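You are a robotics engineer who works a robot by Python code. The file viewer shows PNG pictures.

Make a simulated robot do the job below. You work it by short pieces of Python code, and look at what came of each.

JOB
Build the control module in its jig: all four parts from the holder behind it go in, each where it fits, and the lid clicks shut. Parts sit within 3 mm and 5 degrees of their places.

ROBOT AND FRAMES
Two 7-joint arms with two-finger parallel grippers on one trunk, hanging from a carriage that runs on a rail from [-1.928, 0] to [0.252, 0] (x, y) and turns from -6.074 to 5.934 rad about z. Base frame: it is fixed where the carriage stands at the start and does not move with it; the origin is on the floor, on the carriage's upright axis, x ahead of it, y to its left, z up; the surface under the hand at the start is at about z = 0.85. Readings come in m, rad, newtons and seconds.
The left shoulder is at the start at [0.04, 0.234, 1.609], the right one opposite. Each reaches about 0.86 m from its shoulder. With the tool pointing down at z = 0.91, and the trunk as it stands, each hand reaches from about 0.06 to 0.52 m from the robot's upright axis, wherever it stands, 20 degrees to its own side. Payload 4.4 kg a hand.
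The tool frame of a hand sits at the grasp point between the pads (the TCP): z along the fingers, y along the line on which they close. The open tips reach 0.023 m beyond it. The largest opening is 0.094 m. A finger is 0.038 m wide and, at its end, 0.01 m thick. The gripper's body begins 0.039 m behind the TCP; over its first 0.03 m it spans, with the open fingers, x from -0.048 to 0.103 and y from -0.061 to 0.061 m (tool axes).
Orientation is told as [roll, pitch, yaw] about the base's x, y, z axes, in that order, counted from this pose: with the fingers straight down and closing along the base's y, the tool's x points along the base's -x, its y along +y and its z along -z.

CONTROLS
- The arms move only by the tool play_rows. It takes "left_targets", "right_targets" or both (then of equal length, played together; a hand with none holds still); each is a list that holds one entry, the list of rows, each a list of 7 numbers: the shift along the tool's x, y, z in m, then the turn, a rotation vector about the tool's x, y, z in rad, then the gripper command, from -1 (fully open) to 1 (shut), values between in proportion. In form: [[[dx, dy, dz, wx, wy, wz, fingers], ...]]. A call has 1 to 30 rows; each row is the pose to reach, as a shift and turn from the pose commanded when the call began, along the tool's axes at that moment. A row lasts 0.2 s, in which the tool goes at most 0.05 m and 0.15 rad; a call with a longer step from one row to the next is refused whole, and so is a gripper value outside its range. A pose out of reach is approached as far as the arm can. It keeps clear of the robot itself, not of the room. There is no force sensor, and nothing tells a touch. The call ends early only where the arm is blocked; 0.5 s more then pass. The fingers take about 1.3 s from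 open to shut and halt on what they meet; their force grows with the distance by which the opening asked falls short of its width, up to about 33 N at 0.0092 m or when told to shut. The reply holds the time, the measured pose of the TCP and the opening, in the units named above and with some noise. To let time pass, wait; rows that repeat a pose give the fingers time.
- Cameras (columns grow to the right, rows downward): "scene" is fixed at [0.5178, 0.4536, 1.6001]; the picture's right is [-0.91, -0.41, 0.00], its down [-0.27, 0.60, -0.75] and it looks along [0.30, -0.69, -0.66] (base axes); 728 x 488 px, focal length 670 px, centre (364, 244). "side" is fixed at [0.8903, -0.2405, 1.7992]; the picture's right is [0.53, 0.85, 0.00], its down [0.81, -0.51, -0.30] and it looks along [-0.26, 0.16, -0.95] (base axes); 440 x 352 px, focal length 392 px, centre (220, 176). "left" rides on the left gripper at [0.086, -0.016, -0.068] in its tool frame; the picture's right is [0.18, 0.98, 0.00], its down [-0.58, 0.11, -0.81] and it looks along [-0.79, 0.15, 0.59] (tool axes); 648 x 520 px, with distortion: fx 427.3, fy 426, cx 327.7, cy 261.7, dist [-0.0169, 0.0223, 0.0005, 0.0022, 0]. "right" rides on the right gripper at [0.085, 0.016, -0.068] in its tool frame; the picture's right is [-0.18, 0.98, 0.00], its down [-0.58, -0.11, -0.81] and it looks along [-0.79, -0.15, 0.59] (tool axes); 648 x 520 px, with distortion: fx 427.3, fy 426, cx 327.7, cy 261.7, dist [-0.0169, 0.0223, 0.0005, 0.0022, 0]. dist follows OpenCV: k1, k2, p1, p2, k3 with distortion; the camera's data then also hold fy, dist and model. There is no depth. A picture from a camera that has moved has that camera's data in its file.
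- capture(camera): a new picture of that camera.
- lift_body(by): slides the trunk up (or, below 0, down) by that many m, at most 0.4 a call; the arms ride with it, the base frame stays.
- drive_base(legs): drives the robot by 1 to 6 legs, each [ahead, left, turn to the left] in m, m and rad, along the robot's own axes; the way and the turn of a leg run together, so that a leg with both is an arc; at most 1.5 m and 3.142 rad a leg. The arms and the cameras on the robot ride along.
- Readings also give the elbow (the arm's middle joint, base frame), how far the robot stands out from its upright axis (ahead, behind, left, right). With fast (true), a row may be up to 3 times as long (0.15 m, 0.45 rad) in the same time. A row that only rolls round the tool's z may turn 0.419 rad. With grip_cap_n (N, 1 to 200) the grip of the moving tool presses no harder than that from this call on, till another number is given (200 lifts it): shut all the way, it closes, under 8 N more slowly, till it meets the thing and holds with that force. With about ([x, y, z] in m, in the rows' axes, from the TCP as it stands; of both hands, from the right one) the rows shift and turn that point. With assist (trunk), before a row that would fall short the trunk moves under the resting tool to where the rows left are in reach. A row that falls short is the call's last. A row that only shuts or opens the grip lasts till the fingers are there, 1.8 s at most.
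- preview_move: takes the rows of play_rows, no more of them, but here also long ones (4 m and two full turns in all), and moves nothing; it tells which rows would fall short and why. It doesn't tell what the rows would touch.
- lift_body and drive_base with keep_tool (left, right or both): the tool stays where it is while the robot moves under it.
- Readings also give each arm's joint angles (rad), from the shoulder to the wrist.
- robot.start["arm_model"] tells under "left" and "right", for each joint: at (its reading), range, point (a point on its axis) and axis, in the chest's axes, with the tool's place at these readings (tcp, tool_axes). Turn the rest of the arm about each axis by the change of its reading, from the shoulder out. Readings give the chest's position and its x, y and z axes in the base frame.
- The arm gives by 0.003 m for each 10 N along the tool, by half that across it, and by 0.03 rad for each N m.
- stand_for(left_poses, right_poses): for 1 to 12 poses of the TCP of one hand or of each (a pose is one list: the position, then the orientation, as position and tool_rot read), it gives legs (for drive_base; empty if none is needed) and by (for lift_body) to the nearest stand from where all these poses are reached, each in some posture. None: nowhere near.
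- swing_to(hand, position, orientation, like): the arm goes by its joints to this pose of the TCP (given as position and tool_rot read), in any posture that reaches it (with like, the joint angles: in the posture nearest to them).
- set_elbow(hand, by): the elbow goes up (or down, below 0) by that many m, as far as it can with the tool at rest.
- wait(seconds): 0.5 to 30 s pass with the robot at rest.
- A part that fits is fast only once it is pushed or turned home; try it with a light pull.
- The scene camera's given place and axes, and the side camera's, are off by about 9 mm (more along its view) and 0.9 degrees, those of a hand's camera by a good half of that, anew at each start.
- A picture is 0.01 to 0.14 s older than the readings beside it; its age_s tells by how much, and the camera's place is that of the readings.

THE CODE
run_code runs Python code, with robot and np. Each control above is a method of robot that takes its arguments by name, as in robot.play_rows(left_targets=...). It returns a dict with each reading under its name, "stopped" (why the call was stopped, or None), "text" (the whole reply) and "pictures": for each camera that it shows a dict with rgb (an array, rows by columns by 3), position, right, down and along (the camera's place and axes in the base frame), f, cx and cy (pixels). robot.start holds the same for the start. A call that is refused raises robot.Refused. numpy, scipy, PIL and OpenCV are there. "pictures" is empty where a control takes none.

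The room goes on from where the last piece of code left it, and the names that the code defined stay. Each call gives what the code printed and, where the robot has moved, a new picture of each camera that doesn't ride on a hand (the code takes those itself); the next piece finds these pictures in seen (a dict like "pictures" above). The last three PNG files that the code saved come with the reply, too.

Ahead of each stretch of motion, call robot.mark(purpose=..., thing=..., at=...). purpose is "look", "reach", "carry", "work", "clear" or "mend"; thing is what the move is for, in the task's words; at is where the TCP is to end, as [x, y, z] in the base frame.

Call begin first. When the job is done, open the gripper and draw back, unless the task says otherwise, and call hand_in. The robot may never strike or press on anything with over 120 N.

Request:
begin()

```text
The code runs in /workdir/runs/start0.
t: 0.0
left_position: [0.4604, 0.1312, 1.156]
left_tool_rot: [-0.002, 0.001, 0.0]
left_grip_width: 0.0939
left_joint angles: [0.642, 0.492, -1.1, 1.653, 0.782, -1.564, 0.963]
left_elbow: [0.258, 0.388, 1.3412]
right_position: [0.538, -0.3109, 1.1103]
right_tool_rot: [0.0, 0.0, 0.001]
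right_grip_width: 0.0939
right_joint angles: [0.459, 0.415, -0.445, 1.246, 0.545, -1.539, 0.246]
right_elbow: [0.2196, -0.3725, 1.3115]
trunk travel left (down, up): [-0.746, 0.024]
robot x, y, heading: [-0.0026, -0.0006, 0.005]
stands out: [0.586, 0.094, 0.467, 0.45]
chest position: [0.0, 0.0008, 1.6082]
chest axes: [[1.0, 0.0, 0.0], [0.0, 1.0, 0.0], [0.0, 0.0, 1.0]]
at 0 s; pictures: scene, side
```

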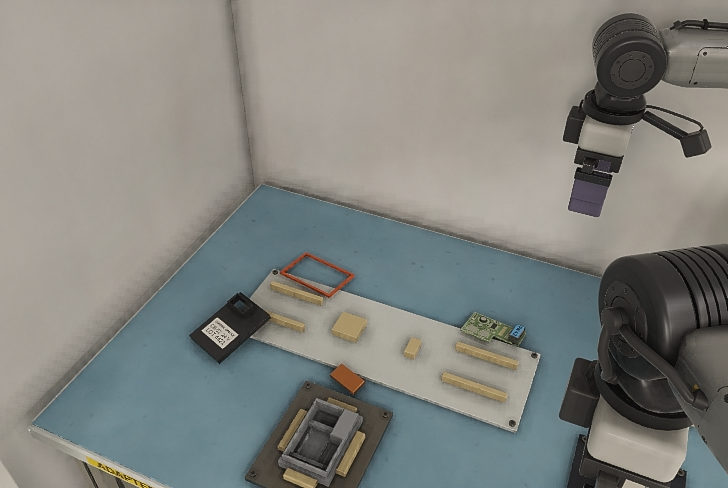

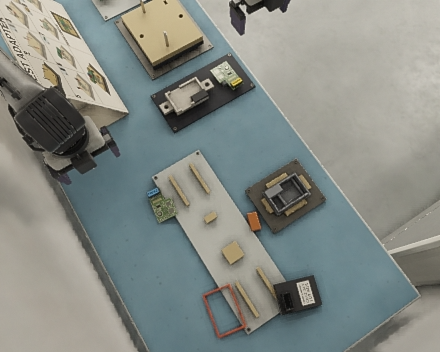

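```python
from PIL import Image
import cv2, json
print(robot.start.keys())
P=robot.start['pictures']
for k,v in P.items():
    print(k,{a:b for a,b in v.items() if a!='rgb'})
def up(img,box,s,name):
    im=Image.fromarray(img).crop(box); im=im.resize((int(im.width*s),int(im.height*s)),Image.LANCZOS); im.save(name)
up(P['scene']['rgb'],(170,230,560,488),3.5,'a.png')
up(P['side']['rgb'],(130,130,350,352),5,'b.png')
l=robot.capture(camera='left'); r=robot.capture(camera='right')
print(l.keys())
Image.fromarray(np.hstack([l['pictures']['left']['rgb'],r['pictures']['right']['rgb']])).save('c.png')
print(robot.start['arm_model'])
print(robot.start['text'])
```

```text
dict_keys(['stopped', 'text', 't', 'left_position', 'left_tool_rot', 'left_grip_width', 'left_joint angles', 'left_elbow', 'right_position', 'right_tool_rot', 'right_grip_width', 'right_joint angles', 'right_elbow', 'trunk travel left (down, up)', 'robot x, y, heading', 'stands out', 'chest position', 'chest axes', 'pictures', 'arm_model'])
scene {'position': array([0.5178, 0.4536, 1.6001]), 'right': array([-0.9142, -0.4052,  0.    ]), 'down': array([-0.2674,  0.6032, -0.7514]), 'along': array([ 0.3045, -0.687 , -0.6598]), 'f': 670.4, 'cx': 364.0, 'cy': 244.0, 'age_s': 0.043}
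right {'position': array([ 0.4522, -0.2934,  1.1803]), 'right': array([ 0.1847,  0.9828, -0.0019]), 'down': array([ 0.5806, -0.1076,  0.807 ]), 'along': array([ 0.7929, -0.1502, -0.5906]), 'f': 427.3, 'cx': 327.7, 'cy': 261.7, 'fy': 426.0, 'dist': array([-0.0169,  0.0223,  0.0005,  0.0022,  0.    ]), 'model': 'radial', 'age_s': 0.02}
left {'position': array([0.3753, 0.1156, 1.2246]), 'right': array([-0.1858,  0.9826, -0.0012]), 'down': array([0.5807, 0.1108, 0.8065]), 'along': array([ 0.7926,  0.149 , -0.5913]), 'f': 427.3, 'cx': 327.7, 'cy': 261.7, 'fy': 426.0, 'dist': array([-0.0169,  0.0223,  0.0005,  0.0022,  0.    ]), 'model': 'radial', 'age_s': 0.023}
side {'position': array([ 0.8903, -0.2405,  1.7992]), 'right': array([0.5309, 0.8474, 0.    ]), 'down': array([ 0.8078, -0.5061, -0.3023]), 'along': array([-0.2562,  0.1605, -0.9532]), 'f': 391.8, 'cx': 220.0, 'cy': 176.0, 'age_s': 0.021}
dict_keys(['stopped', 'text', 'taken', 'pictures'])
{'left': {'at': [0.64211, 0.49183, -1.09973, 1.65265, 0.78278, -1.56347, 0.96412], 'range': [[-1.15192, 2.96706], [-0.40143, 2.56563], [-2.56563, 2.56563], [0.03491, 2.51327], [-2.86234, 2.86234], [-2.00713, 2.00713], [-3.00197, 3.00197]], 'point': [[0.04, 0.1614, 0.0], [0.04, 0.2343, 0.0], [0.0993, 0.2874, -0.0793], [0.2569, 0.3866, -0.2664], [0.3343, 0.3138, -0.2893], [0.4605, 0.132, -0.291], [0.4606, 0.132, -0.346]], 'axis': [[0.0, -1.0, 0.0], [0.8009, 0.0, 0.5988], [-0.5279, -0.4723, 0.7059], [-0.5853, -0.4, -0.7053], [-0.5702, 0.8215, 0.0074], [-0.8215, -0.5702, -0.0001], [-0.0001, -0.0001, 1.0]], 'slides': [False, False, False, False, False, False, False], 'tcp': [0.4606, 0.132, -0.453], 'tool_axes': [[-1.0, -0.0001, -0.0001], [-0.0001, 1.0, 0.0001], [0.0001, 0.0001, -1.0]]}, 'right': {'at': [0.45937, 0.41609, -0.44523, 1.24564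, 0.54419, -1.54025, 0.24679], 'range': [[-1.15192, 2.96706], [-0.40143, 2.56563], [-2.56563, 2.56563], [0.03491, 2.51327], [-2.86234, 2.86234], [-2.00713, 2.00713], [-3.00197, 3.00197]], 'point': [[0.04, -0.1614, 0.0], [0.04, -0.2344, 0.0], [0.0856, -0.2798, -0.0921], [0.2196, -0.3734, -0.2994], [0.3237, -0.3639, -0.3293], [0.5383, -0.3099, -0.336], [0.5383, -0.3099, -0.391]], 'axis': [[0.0, -1.0, 0.0], [-0.8963, 0.0, -0.4434], [0.4056, -0.4043, -0.8198], [0.2242, -0.8255, 0.518], [0.9693, 0.2441, -0.0305], [0.2443, -0.9697, 0.0006], [0.0002, -0.0006, -1.0]], 'slides': [False, False, False, False, False, False, False], 'tcp': [0.5383, -0.31, -0.498], 'tool_axes': [[-1.0, 0.0001, -0.0002], [0.0001, 1.0, -0.0006], [0.0002, -0.0006, -1.0]]}}
t: 0.0
left_position: [0.4604, 0.1312, 1.156]
left_tool_rot: [-0.002, 0.001, 0.0]
left_grip_width: 0.0939
left_joint angles: [0.642, 0.492, -1.1, 1.653, 0.782, -1.564, 0.963]
left_elbow: [0.258, 0.388, 1.3412]
right_position: [0.538, -0.3109, 1.1103]
right_tool_rot: [0.0, 0.0, 0.001]
right_grip_width: 0.0939
right_joint angles: [0.459, 0.415, -0.445, 1.246, 0.545, -1.539, 0.246]
right_elbow: [0.2196, -0.3725, 1.3115]
trunk travel left (down, up): [-0.746, 0.024]
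robot x, y, heading: [-0.0026, -0.0006, 0.005]
stands out: [0.586, 0.094, 0.467, 0.45]
chest position: [0.0, 0.0008, 1.6082]
chest axes: [[1.0, 0.0, 0.0], [0.0, 1.0, 0.0], [0.0, 0.0, 1.0]]
at 0 s; pictures: a.png, b.png, c.png
```

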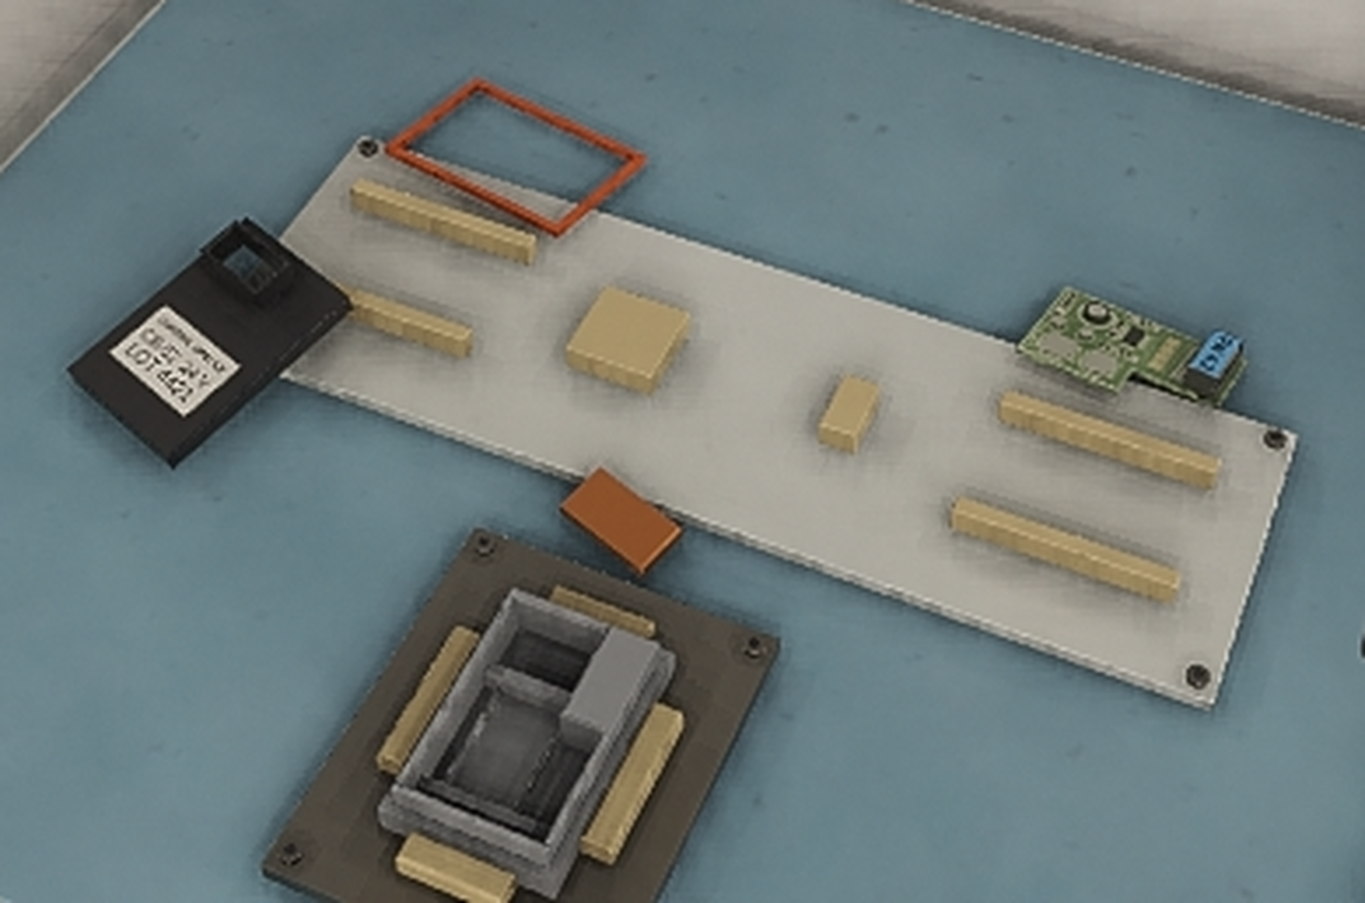

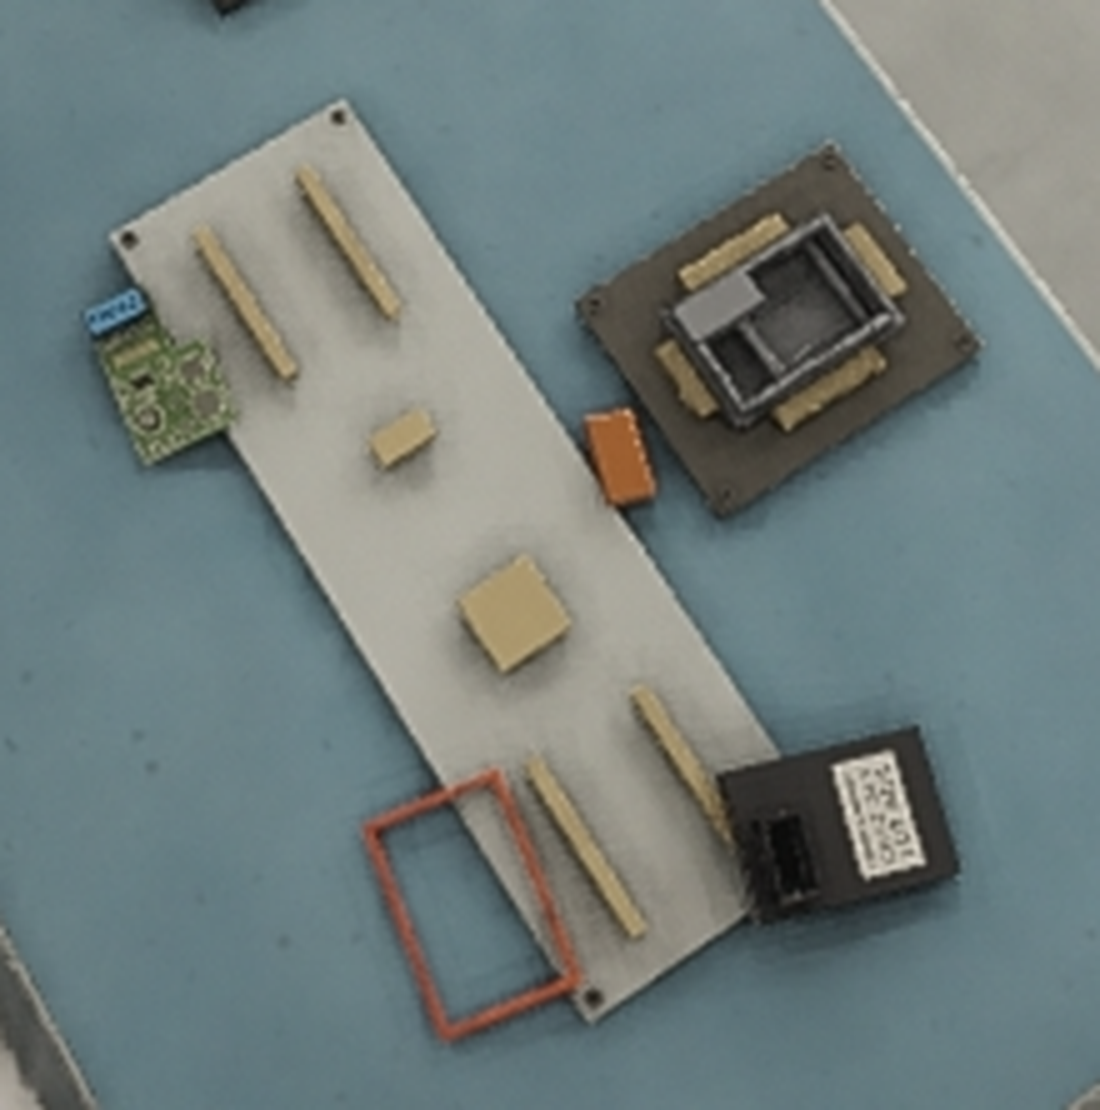

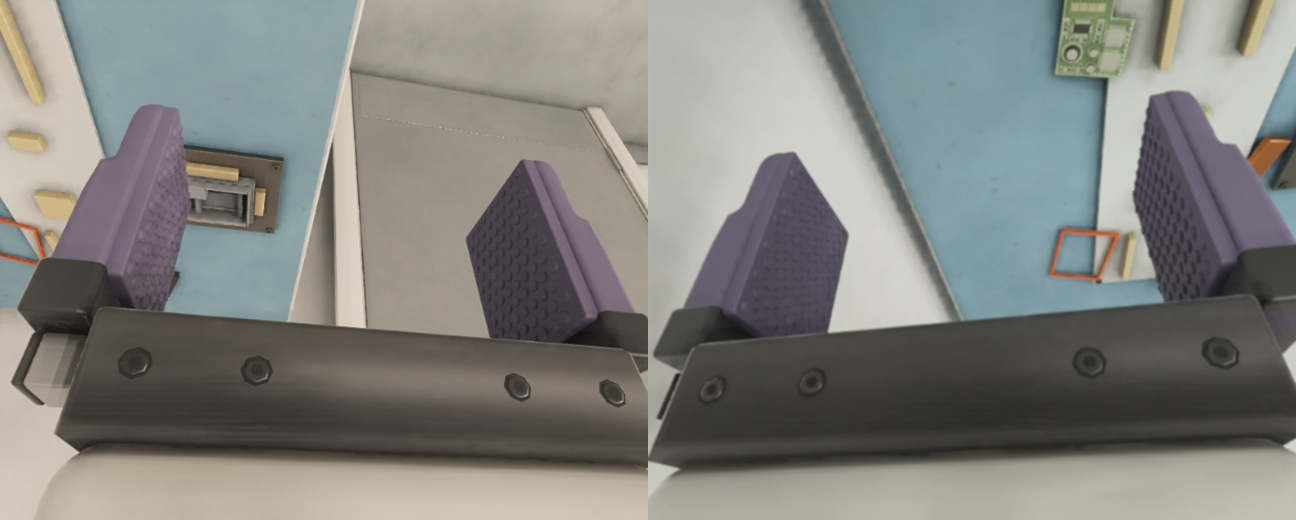

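```python
def ray(c,u,v):
    if 'dist' in c:
        K=np.array([[c['f'],0,c['cx']],[0,c['fy'],c['cy']],[0,0,1.]])
        p=cv2.undistortPoints(np.array([[[u,v]]],float),K,np.array(c['dist']))[0,0]
        x,y=p
    else:
        x=(u-c['cx'])/c['f']; y=(v-c['cy'])/c['f']
    d=np.array(c['right'])*x+np.array(c['down'])*y+np.array(c['along'])
    return np.array(c['position']),d/np.linalg.norm(d)
def onz(c,u,v,z):
    o,d=ray(c,u,v); return o+d*(z-o[2])/d[2]
def tri(obs):
    A=np.zeros((3,3));b=np.zeros(3)
    R=[ray(*o) for o in obs]
    for o,d in R:
        M=np.eye(3)-np.outer(d,d);A+=M;b+=M@o
    p=np.linalg.solve(A,b)
    return p,[np.linalg.norm((np.eye(3)-np.outer(d,d))@(p-o)) for o,d in R]
def proj(c,p):
    p=np.atleast_2d(np.array(p,float))-np.array(c['position'])
    q=np.stack([p@np.array(c['right']),p@np.array(c['down']),p@np.array(c['along'])],1)
    if 'dist' in c:
        K=np.array([[c['f'],0,c['cx']],[0,c['fy'],c['cy']],[0,0,1.]])
        return cv2.projectPoints(q,np.zeros(3),np.zeros(3),K,np.array(c['dist']))[0][:,0]
    return np.stack([c['cx']+c['f']*q[:,0]/q[:,2],c['cy']+c['f']*q[:,1]/q[:,2]],1)
np.set_printoptions(precision=4,suppress=True,linewidth=160)
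S0=P['scene'];D0=P['side']
sa=lambda x,y:(S0,170+x/3.5-0.5,230+y/3.5-0.5)
sb=lambda x,y:(D0,130+x/5-0.5,130+y/5-0.5)
pts={'holder screw far+x -y':((368,148),(593,997)),'holder screw -x -y':((1274,438),(128,239)),'holder screw -x +y':((1197,677),(338,117)),
'jig +x -y':((484,545),(725,496)),'jig -x -y':((753,647),(593,303)),'jig +x+y':((291,855),(965,344)),
'gasket1':((478,80),(446,1038)),'gasket2':((646,158),(365,828)),'gasket3':((558,235),(498,771)),'gasket4':((388,150),(579,985)),
'lid1':((68,372),(960,875)),'lid2':((173,462),(917,728)),'lid3':((352,300),(718,775)),
'pad1':((601,468),(612,505)),'pad2':((682,530),(585,415)),'pad3':((642,568),(632,408)),'pad4':((561,508),(655,495)),
'pcb1':((1066,286),(146,465)),'pcb2':((1017,347),(238,422)),
'sq1':((609,287),(505,670)),'sq2':((690,310),(460,603)),'sq3':((650,372),(525,558)),'sq4':((567,347),(570,622)),
'h1':((513,590),(740,420)),'h2':((390,790),(895,315)),'h3':((547,855),(825,218))}
for k,(a,b) in pts.items():
    print(k,*tri([sa(*a),sb(*b)]))
Image.fromarray(l['pictures']['left']['rgb']).rotate(180).resize((1296,1040),Image.LANCZOS).save('a.png')
Image.fromarray(r['pictures']['right']['rgb']).rotate(180).resize((1296,1040),Image.LANCZOS).save('b.png')
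up(D0['rgb'],(0,0,280,180),5,'c.png')
```

```text
holder screw far+x -y [ 0.9775 -0.2192  0.8354] [np.float64(0.0001678951247181219), np.float64(0.00016789512471825262)]
holder screw -x -y [ 0.5456 -0.2215  0.8337] [np.float64(0.000853939120103328), np.float64(0.0008539391201033225)]
holder screw -x +y [ 0.5455 -0.0948  0.8338] [np.float64(0.0008754609643211651), np.float64(0.0008754609643209884)]
jig +x -y [ 0.8197 -0.0367  0.838 ] [np.float64(0.0007809408967409695), np.float64(0.0007809408967412567)]
jig -x -y [ 0.7032 -0.0371  0.8372] [np.float64(0.0017243006152355938), np.float64(0.001724300615235517)]
jig +x+y [0.8202 0.1101 0.8377] [np.float64(0.0007388964794603899), np.float64(0.0007388964794604899)]
gasket1 [ 0.9558 -0.2864  0.8311] [np.float64(0.0012923712771669676), np.float64(0.0012923712771673254)]
gasket2 [ 0.8575 -0.2699  0.831 ] [np.float64(0.0010391473554714455), np.float64(0.0010391473554712174)]
gasket3 [ 0.8697 -0.2026  0.8373] [np.float64(0.00035437567788534544), np.float64(0.00035437567788526835)]
gasket4 [ 0.9693 -0.2221  0.8347] [np.float64(0.0008485440344848298), np.float64(0.000848544034484698)]
lid1 [ 1.0241 -0.0449  0.8377] [np.float64(0.0001549846572465922), np.float64(0.00015498465724641202)]
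lid2 [ 0.9586 -0.0227  0.8357] [np.float64(0.0010505502345678713), np.float64(0.0010505502345681179)]
lid3 [ 0.9259 -0.1174  0.8539] [np.float64(0.00038161342576165645), np.float64(0.0003816134257615896)]
pad1 [ 0.7933 -0.0875  0.8415] [np.float64(0.00016294963823214198), np.float64(0.0001629496382318634)]
pad2 [ 0.7496 -0.0734  0.841 ] [np.float64(0.0010755411270318036), np.float64(0.001075541127031877)]
pad3 [ 0.758  -0.0515  0.8386] [np.float64(0.00024405363032973387), np.float64(0.00024405363032954815)]
pad4 [ 0.8005 -0.0658  0.8372] [np.float64(0.00032685224180417486), np.float64(0.00032685224180405733)]
pcb1 [ 0.6516 -0.2721  0.8302] [np.float64(0.0002353209632122309), np.float64(0.00023532096321212537)]
pcb2 [ 0.659  -0.2222  0.8376] [np.float64(8.53068217638486e-05), np.float64(8.530682176398078e-05)]
sq1 [ 0.8319 -0.1754  0.846 ] [np.float64(0.0009688362189635171), np.float64(0.0009688362189635073)]
sq2 [ 0.7939 -0.1768  0.8466] [np.float64(0.0009465717407651665), np.float64(0.0009465717407651775)]
sq3 [ 0.7936 -0.138   0.8472] [np.float64(0.00048416700440720683), np.float64(0.0004841670044073082)]
sq4 [ 0.8312 -0.1362  0.8478] [np.float64(0.0008193585746199852), np.float64(0.0008193585746202529)]
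h1 [ 0.7937 -0.0125  0.8536] [np.float64(0.0007258677621710161), np.float64(0.0007258677621711286)]
h2 [0.7923 0.0828 0.8577] [np.float64(0.001932972031704291), np.float64(0.001932972031704456)]
h3 [0.7315 0.0826 0.8566] [np.float64(0.0011585780931330327), np.float64(0.0011585780931329245)]
at 0 s; pictures: a.png, b.png, c.png
```

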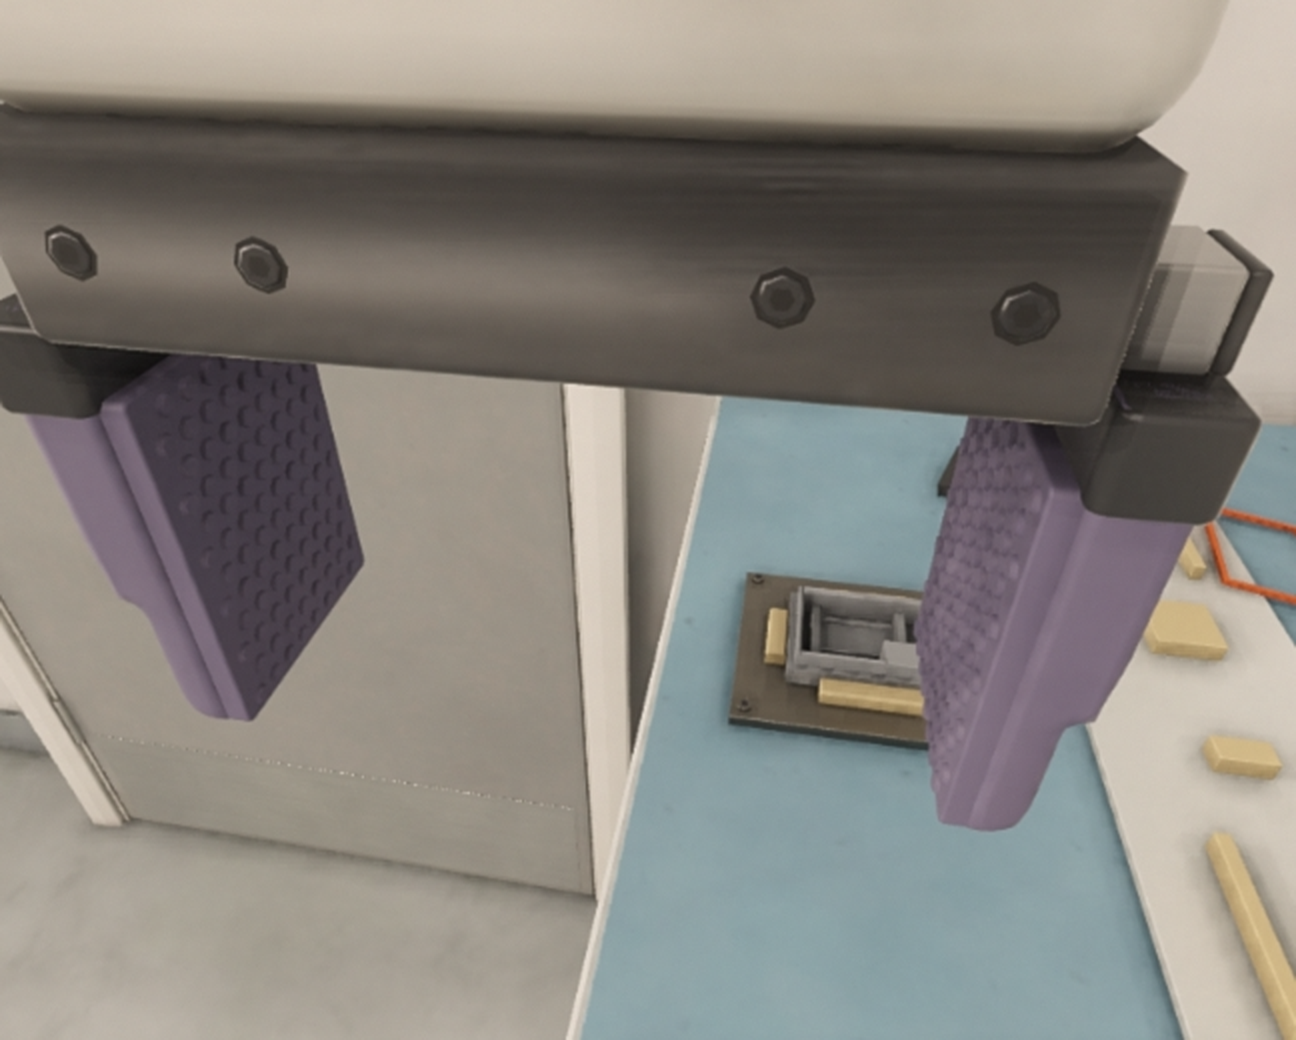

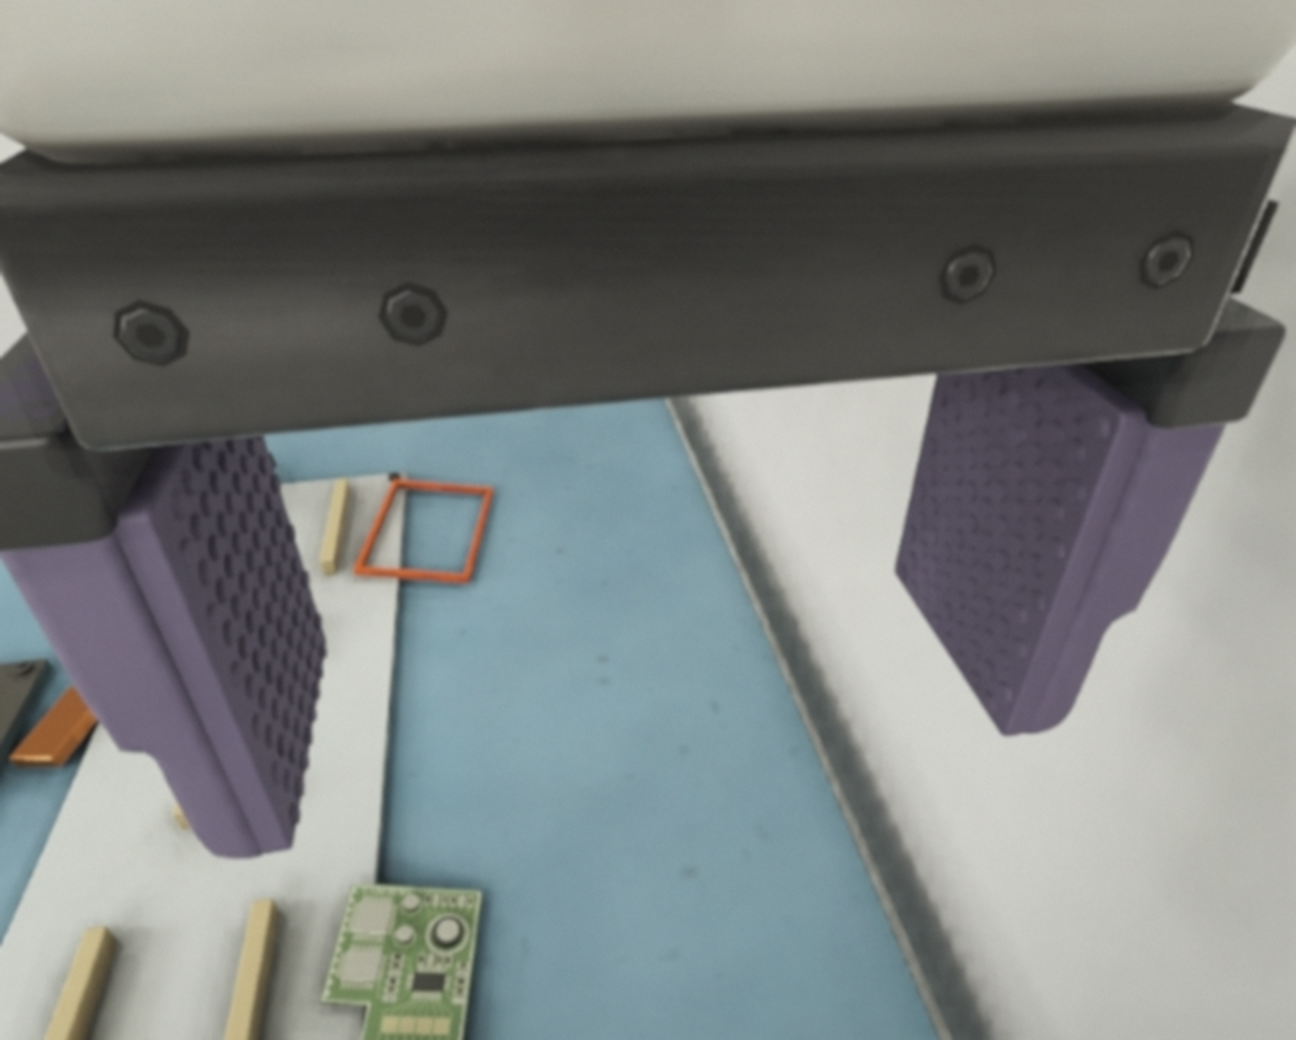

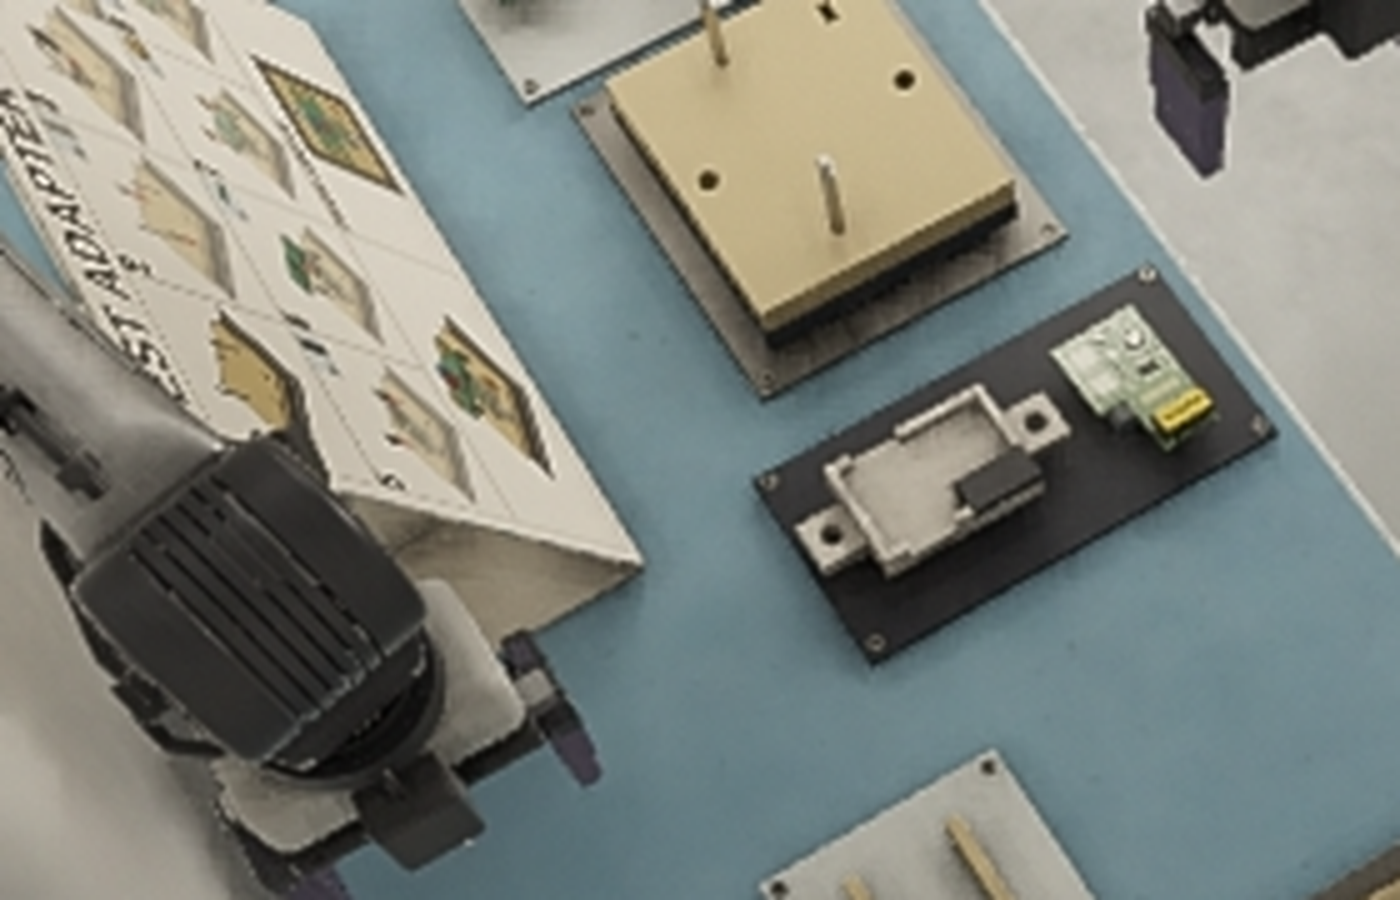

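```python
from scipy.spatial.transform import Rotation as Rot
for uv in [(263,184),(30,428),(600,276),(150,484)]: print(uv,onz(S0,*uv,0.83))
def poses(sign):
    return [[0.775,-0.07,0.87,0,0,-0.33],[0.58,-0.25,0.88,0,0,-0.15],[0.913,-0.245,0.87,0,0,-0.17],[0.975,-0.08,0.87,0,0,-1.9 if sign<0 else 1.24],
     [0.762,0.035,0.88,0,0,sign*1.57],[0.762,0.035,0.98,0,0,sign*1.57],[0.913,-0.245,0.97,0,0,-0.17],[0.975,-0.08,0.97,0,0,-1.9 if sign<0 else 1.24]]
for h in ['left','right']:
    for s in (-1,1):
        try:
            o=robot.stand_for(**{h+'_poses':poses(s)}); print(h,s,o['text'])
        except Exception as e: print(h,s,e)
def avg(cam,n=8):
    ims=[robot.capture(camera=cam)['pictures'][cam] for i in range(n)]
    c=dict(ims[-1]); c['rgb']=np.mean([i['rgb'].astype(float) for i in ims],0).round().astype(np.uint8)
    for k in ('position','right','down','along'): c[k]=np.mean([i[k] for i in ims],0)
    return c
S1=avg('scene');D1=avg('side');L1=avg('left');R1=avg('right')
up(S1['rgb'],(240,355,400,488),8,'a.png')
up(S1['rgb'],(180,240,370,370),7,'b.png')
up(S1['rgb'],(445,295,545,365),12,'c.png')
```

```text
(263, 184) [ 1.1236 -0.4301  0.83  ]
(30, 428) [1.1283 0.1694 0.83  ]
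(600, 276) [ 0.4845 -0.4329  0.83  ]
(150, 484) [0.9329 0.1703 0.83  ]
left -1 legs: [[0.2494, 0.0, 0.0], [0.0, 0.0, -1.047]]
by: -0.4
left 1 legs: [[0.2494, 0.0, 0.0], [0.0, 0.0, -1.047]]
by: -0.4
right -1 legs: [[0.2494, 0.0, 0.0], [0.0, 0.0, 1.047]]
by: -0.3
right 1 legs: [[0.2494, 0.0, 0.0], [0.0, 0.0, 1.047]]
by: -0.3
at 0 s; pictures: scene, side, a.png, b.png, c.png
```

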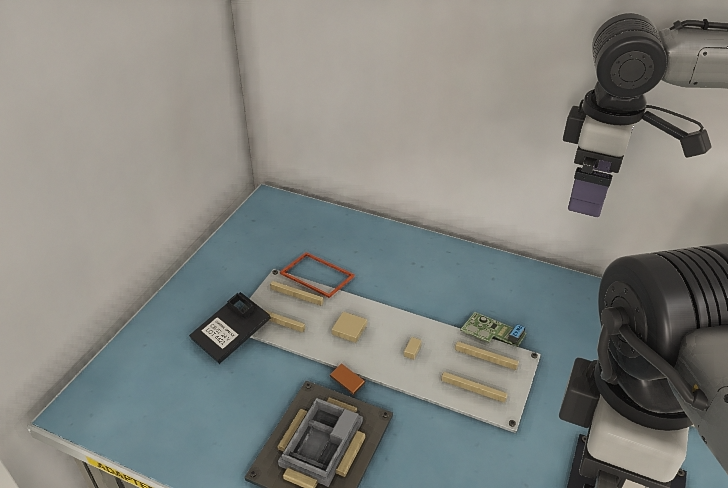

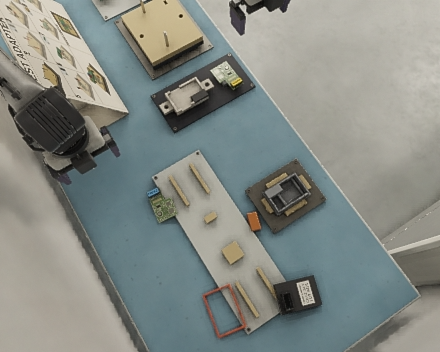

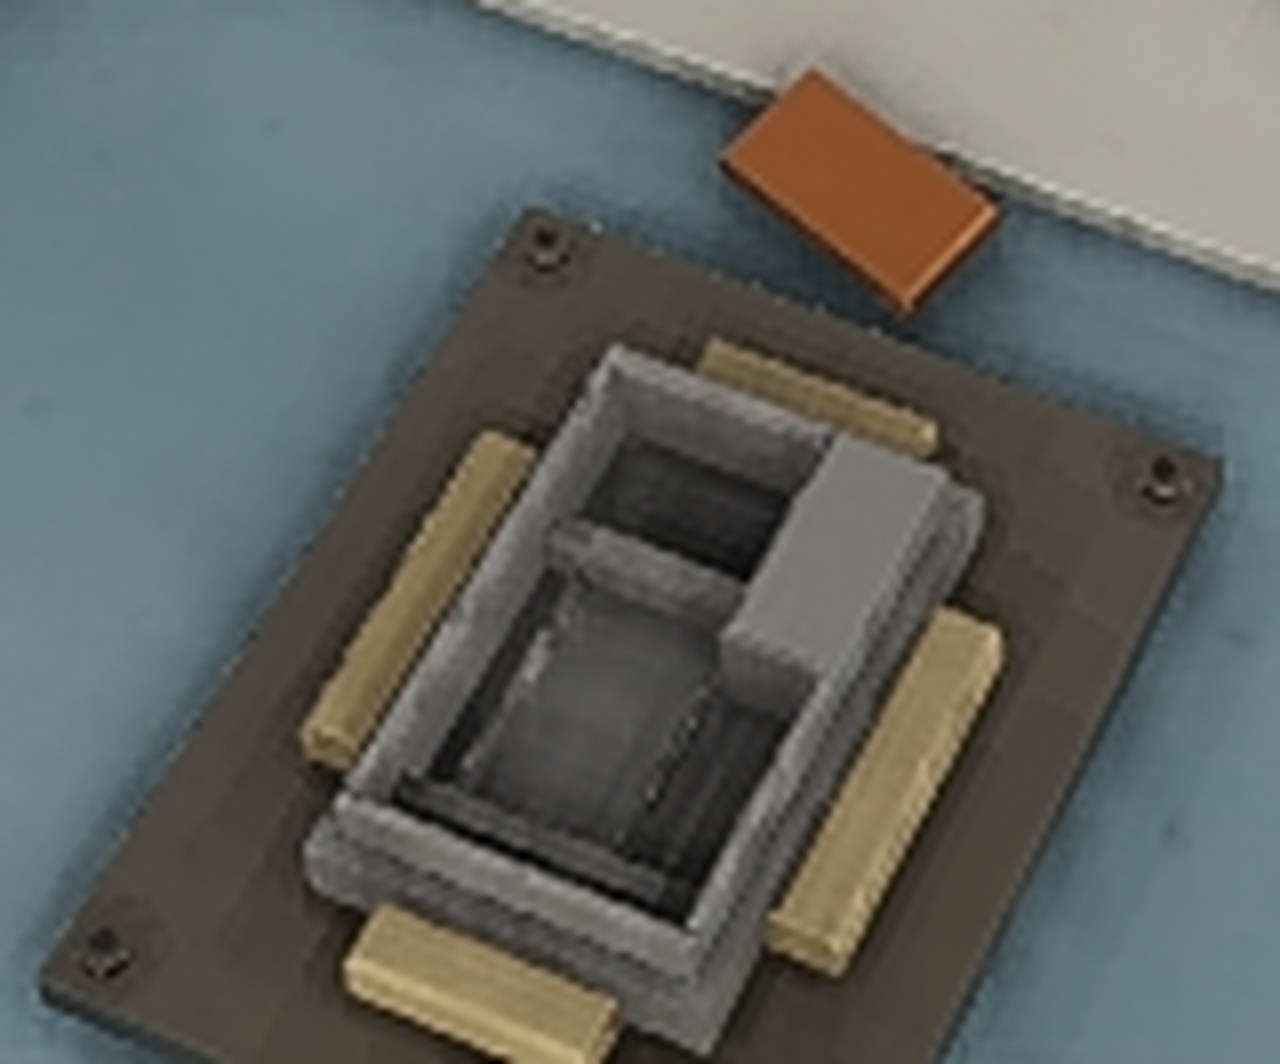

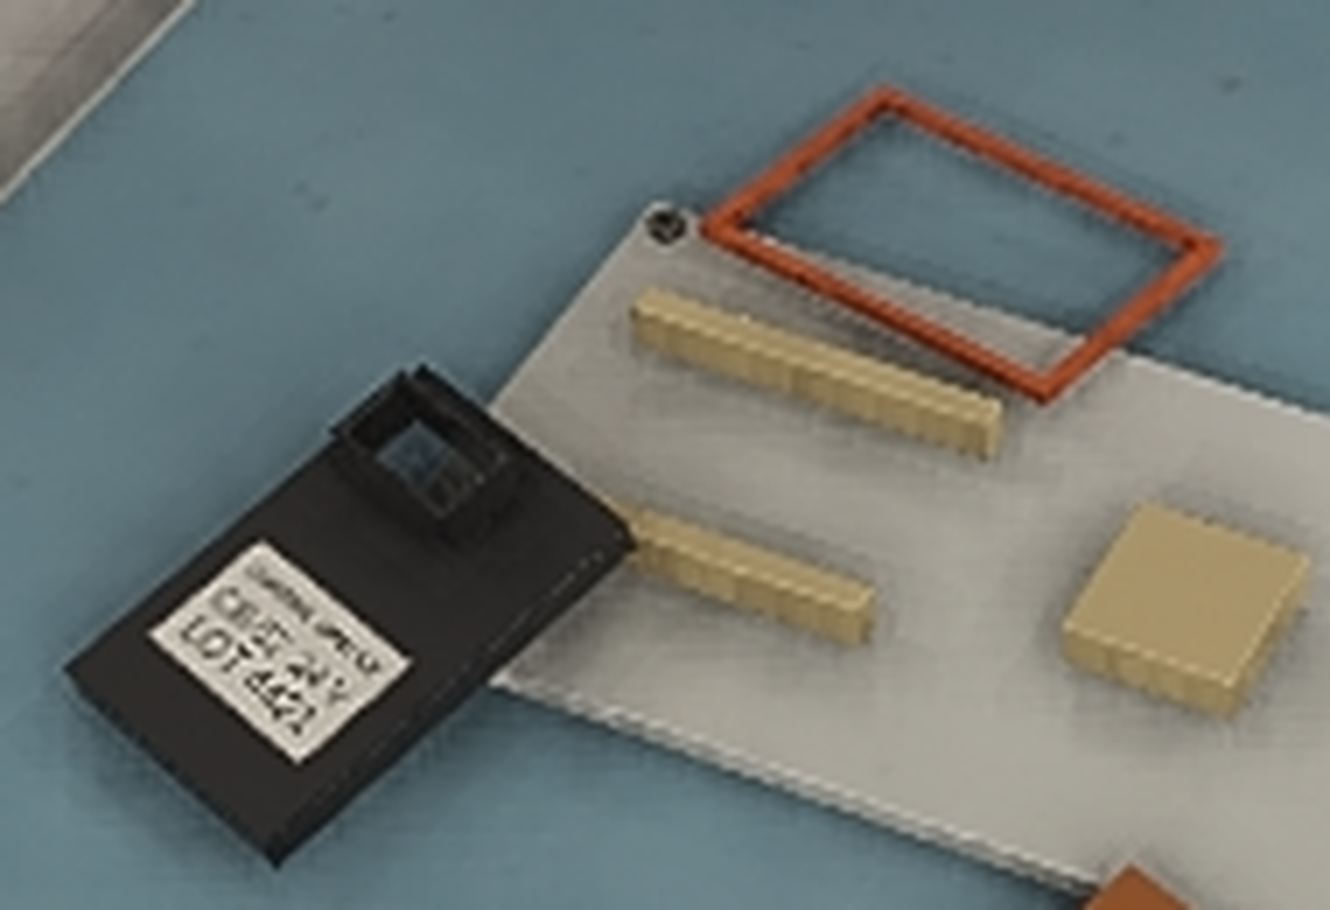

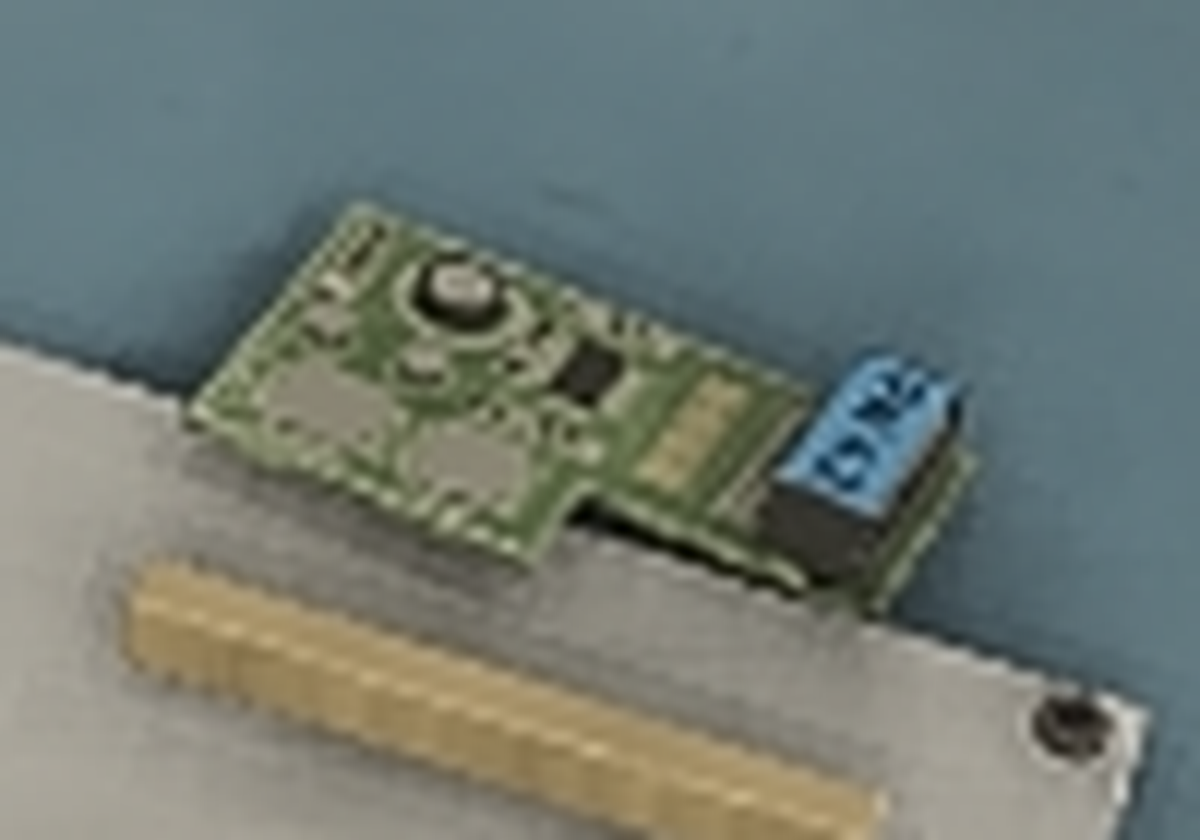

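```python
from scipy.optimize import least_squares
AM=robot.start['arm_model']
def fk(q,hand='right',chest=(0,0,1.609),head=0):
    m=AM[hand]; T=np.eye(4); pts=[]
    for i in range(7):
        a=np.array(m['axis'][i]);a/=np.linalg.norm(a);p=np.array(m['point'][i])
        pts.append((T@np.r_[p,1])[:3])
        R=Rot.from_rotvec(a*(q[i]-m['at'][i])).as_matrix()
        Ti=np.eye(4);Ti[:3,:3]=R;Ti[:3,3]=p-R@p
        T=T@Ti
    Rc=Rot.from_euler('z',head).as_matrix();c=np.array(chest)
    return c+Rc@(T@np.r_[m['tcp'],1])[:3],Rc@T[:3,:3]@np.array(m['tool_axes']).T,c+np.array(pts)@Rc.T
R0=np.diag([-1.,1,-1])
def Rrpy(r,p,y): return Rot.from_euler('xyz',[r,p,y]).as_matrix()@R0
def rpy(R): return Rot.from_matrix(R@R0.T).as_euler('xyz')
def ik(p,R,q0,chest,head,hand='right',w=0.003):
    rg=np.array(AM[hand]['range'])
    def f(q):
        pp,RR,_=fk(q,hand,chest,head)
        return np.r_[pp-p,0.3*Rot.from_matrix(RR@R.T).as_rotvec(),w*(q-q0)]
    s=least_squares(f,np.clip(q0,rg[:,0]+1e-3,rg[:,1]-1e-3),bounds=(rg[:,0],rg[:,1]))
    return s.x,np.linalg.norm(s.fun[:6]),fk(s.x,hand,chest,head)[2][3]
q0=np.array(AM['right']['at'])
for head,z in [(0.52,1.36),(0.65,1.36),(0.785,1.36),(0.65,1.31)]:
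    print(head,z)
    for ps in poses(1)+[[0.58,-0.25,0.97,0,0,-0.15]]:
        q,e,el=ik(np.array(ps[:3]),Rrpy(*ps[3:]),q0,(0.25,0,z),head)
        print('  ',ps[:3],q.round(2),round(e,4),el)
print(robot.preview_move(right_targets=[[[0,0.1,0.05,0,0,0,-1]]]))
for i in range(3):
    c=robot.capture(camera='right'); print(c['text'],c['taken'],c['pictures']['right']['position'],c['pictures']['right']['along'])
```

```text
0.52 1.36
   [0.775, -0.07, 0.87] [ 0.07  0.33 -0.09  1.7   0.34 -1.74  0.97] 0.0 [ 0.5082 -0.2574  1.0074]
   [0.58, -0.25, 0.88] [-0.67  0.24  0.33  2.22  0.39 -1.61  0.56] 0.0001 [ 0.2764 -0.3702  1.0587]
   [0.913, -0.245, 0.87] [ 0.24  0.66 -0.04  1.22  0.65 -1.5   0.5 ] 0.0 [ 0.6017 -0.3331  1.0796]
   [0.975, -0.08, 0.87] [ 0.69  0.5  -0.51  0.8   0.7  -1.37 -0.75] 0.0001 [ 0.6884 -0.2113  1.1192]
   [0.762, 0.035, 0.88] [ 0.4   0.54 -0.75  1.62  0.66 -1.58 -0.39] 0.0 [ 0.6191 -0.2584  1.0631]
   [0.762, 0.035, 0.98] [ 0.48  0.59 -0.69  1.84  0.77 -1.81 -0.31] 0.0 [ 0.6445 -0.2648  1.0854]
   [0.913, -0.245, 0.97] [ 0.23  0.71  0.07  1.46  0.68 -1.77  0.56] 0.0 [ 0.606  -0.3503  1.0926]
   [0.975, -0.08, 0.97] [ 0.7   0.62 -0.49  1.13  0.77 -1.62 -0.62] 0.0 [ 0.6961 -0.2507  1.137 ]
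   [0.58, -0.25, 0.97] [-0.62  0.21  0.47  2.46  0.46 -1.91  0.54] 0.0001 [ 0.2829 -0.3585  1.0491]
0.65 1.36
   [0.775, -0.07, 0.87] [-0.06  0.34  0.08  1.78  0.34 -1.74  0.97] 0.0 [ 0.5078 -0.2566  1.0061]
   [0.58, -0.25, 0.88] [-0.77  0.13  0.47  2.24  0.41 -1.56  0.52] 0.0001 [ 0.2726 -0.3561  1.0756]
   [0.913, -0.245, 0.87] [ 0.02  0.7   0.18  1.31  0.68 -1.51  0.51] 0.0 [ 0.6019 -0.3347  1.0776]
   [0.975, -0.08, 0.87] [ 0.52  0.67 -0.42  0.99  0.78 -1.39 -0.67] 0.0001 [ 0.6973 -0.233   1.1123]
   [0.762, 0.035, 0.88] [ 0.29  0.66 -0.66  1.72  0.7  -1.55 -0.31] 0.0 [ 0.642  -0.2676  1.0728]
   [0.762, 0.035, 0.98] [ 0.35  0.73 -0.58  1.94  0.81 -1.78 -0.23] 0.0 [ 0.6663 -0.2742  1.0957]
   [0.913, -0.245, 0.97] [ 0.02  0.7   0.35  1.54  0.66 -1.8   0.53] 0.0 [ 0.6042 -0.3402  1.0825]
   [0.975, -0.08, 0.97] [ 0.52  0.78 -0.37  1.27  0.85 -1.62 -0.56] 0.0 [ 0.7073 -0.2678  1.1371]
   [0.58, -0.25, 0.97] [-0.73  0.09  0.64  2.48  0.49 -1.85  0.49] 0.0001 [ 0.2737 -0.3442  1.0673]
0.785 1.36
   [0.775, -0.07, 0.87] [-0.19  0.3   0.28  1.86  0.35 -1.74  0.94] 0.0001 [ 0.5026 -0.2489  1.0059]
   [0.58, -0.25, 0.88] [-0.54  1.49 -0.95  2.24  0.12 -0.74  2.37] 0.0002 [ 0.6967 -0.4096  1.3023]
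   [0.913, -0.245, 0.87] [-0.17  0.66  0.46  1.37  0.66 -1.53  0.47] 0.0 [ 0.5978 -0.3225  1.0713]
   [0.975, -0.08, 0.87] [ 0.31  0.81 -0.29  1.12  0.87 -1.37 -0.6 ] 0.0001 [ 0.7083 -0.249   1.1172]
   [0.762, 0.035, 0.88] [ 0.13  0.79 -0.55  1.82  0.74 -1.49 -0.23] 0.0 [ 0.6685 -0.2744  1.0916]
   [0.762, 0.035, 0.98] [ 0.18  0.87 -0.45  2.04  0.87 -1.71 -0.14] 0.0 [ 0.6913 -0.2833  1.1175]
   [0.913, -0.245, 0.97] [-0.14  0.64  0.64  1.61  0.62 -1.84  0.45] 0.0001 [ 0.6004 -0.3176  1.0696]
   [0.975, -0.08, 0.97] [ 0.28  0.93 -0.19  1.38  0.94 -1.58 -0.5 ] 0.0 [ 0.7184 -0.2821  1.1479]
   [0.58, -0.25, 0.97] [ 0.1   1.74 -1.59  2.49  0.11 -0.75  2.42] 0.0002 [ 0.7061 -0.405   1.3907]
0.65 1.31
   [0.775, -0.07, 0.87] [-0.04  0.33  0.13  1.91  0.35 -1.89  0.97] 0.0001 [ 0.5139 -0.2516  0.9563]
   [0.58, -0.25, 0.88] [-0.18  1.58 -1.13  2.38  0.36 -0.83  2.13] 0.0002 [ 0.6575 -0.4555  1.2841]
   [0.913, -0.245, 0.87] [ 0.01  0.7   0.27  1.44  0.67 -1.65  0.52] 0.0 [ 0.6002 -0.34    1.0297]
   [0.975, -0.08, 0.87] [ 0.51  0.73 -0.4   1.14  0.81 -1.51 -0.6 ] 0.0 [ 0.7012 -0.2539  1.0737]
   [0.762, 0.035, 0.88] [ 0.31  0.7  -0.62  1.84  0.75 -1.66 -0.27] 0.0 [ 0.6537 -0.2734  1.0344]
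   [0.762, 0.035, 0.98] [ 0.41  0.74 -0.54  2.02  0.89 -1.89 -0.18] 0.0 [ 0.68   -0.27    1.0571]
   [0.913, -0.245, 0.97] [ 0.06  0.71  0.41  1.63  0.66 -1.94  0.53] 0.0001 [ 0.614  -0.3374  1.0373]
   [0.975, -0.08, 0.97] [ 0.55  0.82 -0.35  1.36  0.88 -1.72 -0.52] 0.0 [ 0.715  -0.2761  1.1016]
   [0.58, -0.25, 0.97] [-0.67  0.15  0.74  2.51  0.61 -2.01  0.51] 0.0252 [ 0.3039 -0.3509  1.0078]
{'stopped': None, 'text': 'every row is in reach', 'every row is in reach': '', 'pictures': {}}
taken  [ 0.4522 -0.2934  1.1803] [ 0.7929 -0.1502 -0.5906]
taken  [ 0.4522 -0.2934  1.1803] [ 0.7929 -0.1502 -0.5906]
taken  [ 0.4522 -0.2934  1.1803] [ 0.7929 -0.1502 -0.5906]
at 0 s; pictures: scene, side
```

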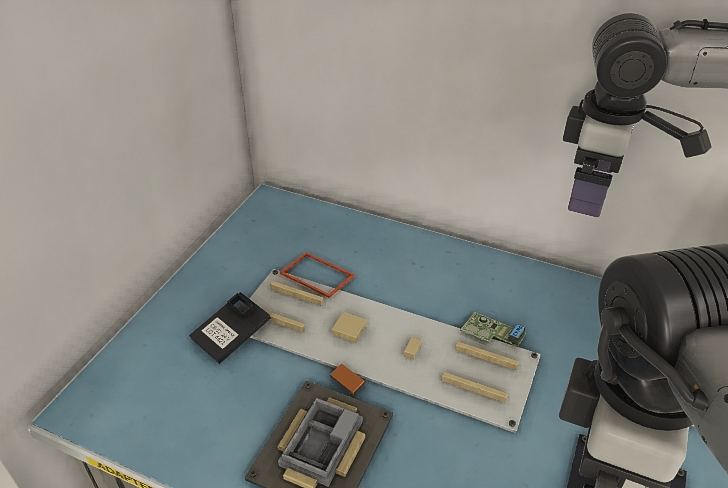

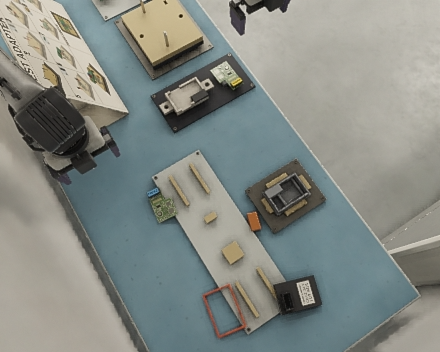

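```python
robot.mark(purpose='reach',thing='orange pad',at=[0.775,-0.07,0.87])
o=robot.drive_base(legs=[[0,0,0.55]]); print(o['text'])
h=o['robot x, y, heading'][2]
o=robot.drive_base(legs=[[0.245*np.cos(h),-0.245*np.sin(h),0]],keep_tool='right'); print(o['text'])
```

```text
t: 1.8
left_position: [0.3234, 0.3538, 1.156]
left_tool_rot: [-0.001, 0.002, 0.552]
left_grip_width: 0.0939
left_joint angles: [0.642, 0.492, -1.1, 1.653, 0.784, -1.562, 0.963]
left_elbow: [0.0177, 0.464, 1.344]
right_position: [0.6198, 0.0184, 1.1105]
right_tool_rot: [-0.003, 0.003, 0.551]
right_grip_width: 0.0939
right_joint angles: [0.461, 0.415, -0.447, 1.244, 0.543, -1.541, 0.248]
right_elbow: [0.3844, -0.2033, 1.3093]
trunk travel left (down, up): [-0.746, 0.024]
robot x, y, heading: [-0.0016, -0.0012, 0.553]
stands out: [0.586, 0.094, 0.467, 0.449]
chest position: [-0.0001, 0.0009, 1.6082]
chest axes: [[0.8517, 0.5241, 0.0], [-0.5241, 0.8517, 0.0004], [0.0002, -0.0003, 1.0]]
t: 7.3
left_position: [0.5671, 0.3551, 1.1564]
left_tool_rot: [0.0, -0.001, 0.554]
left_grip_width: 0.0939
left_joint angles: [0.642, 0.492, -1.1, 1.653, 0.782, -1.564, 0.963]
left_elbow: [0.2584, 0.4637, 1.3406]
right_position: [0.6196, 0.0191, 1.1121]
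right_tool_rot: [0.001, 0.0, 0.553]
right_grip_width: 0.0939
right_joint angles: [-0.016, 0.407, -0.546, 1.95, 0.339, -1.707, 0.637]
right_elbow: [0.4894, -0.2837, 1.2558]
trunk travel left (down, up): [-0.746, 0.024]
robot x, y, heading: [0.2462, -0.0021, 0.553]
stands out: [0.514, 0.094, 0.467, 0.445]
chest position: [0.2451, -0.0004, 1.609]
chest axes: [[0.85, 0.5268, -0.0001], [-0.5268, 0.85, 0.0], [0.0001, 0.0001, 1.0]]
at 7 s; pictures: scene, side
```

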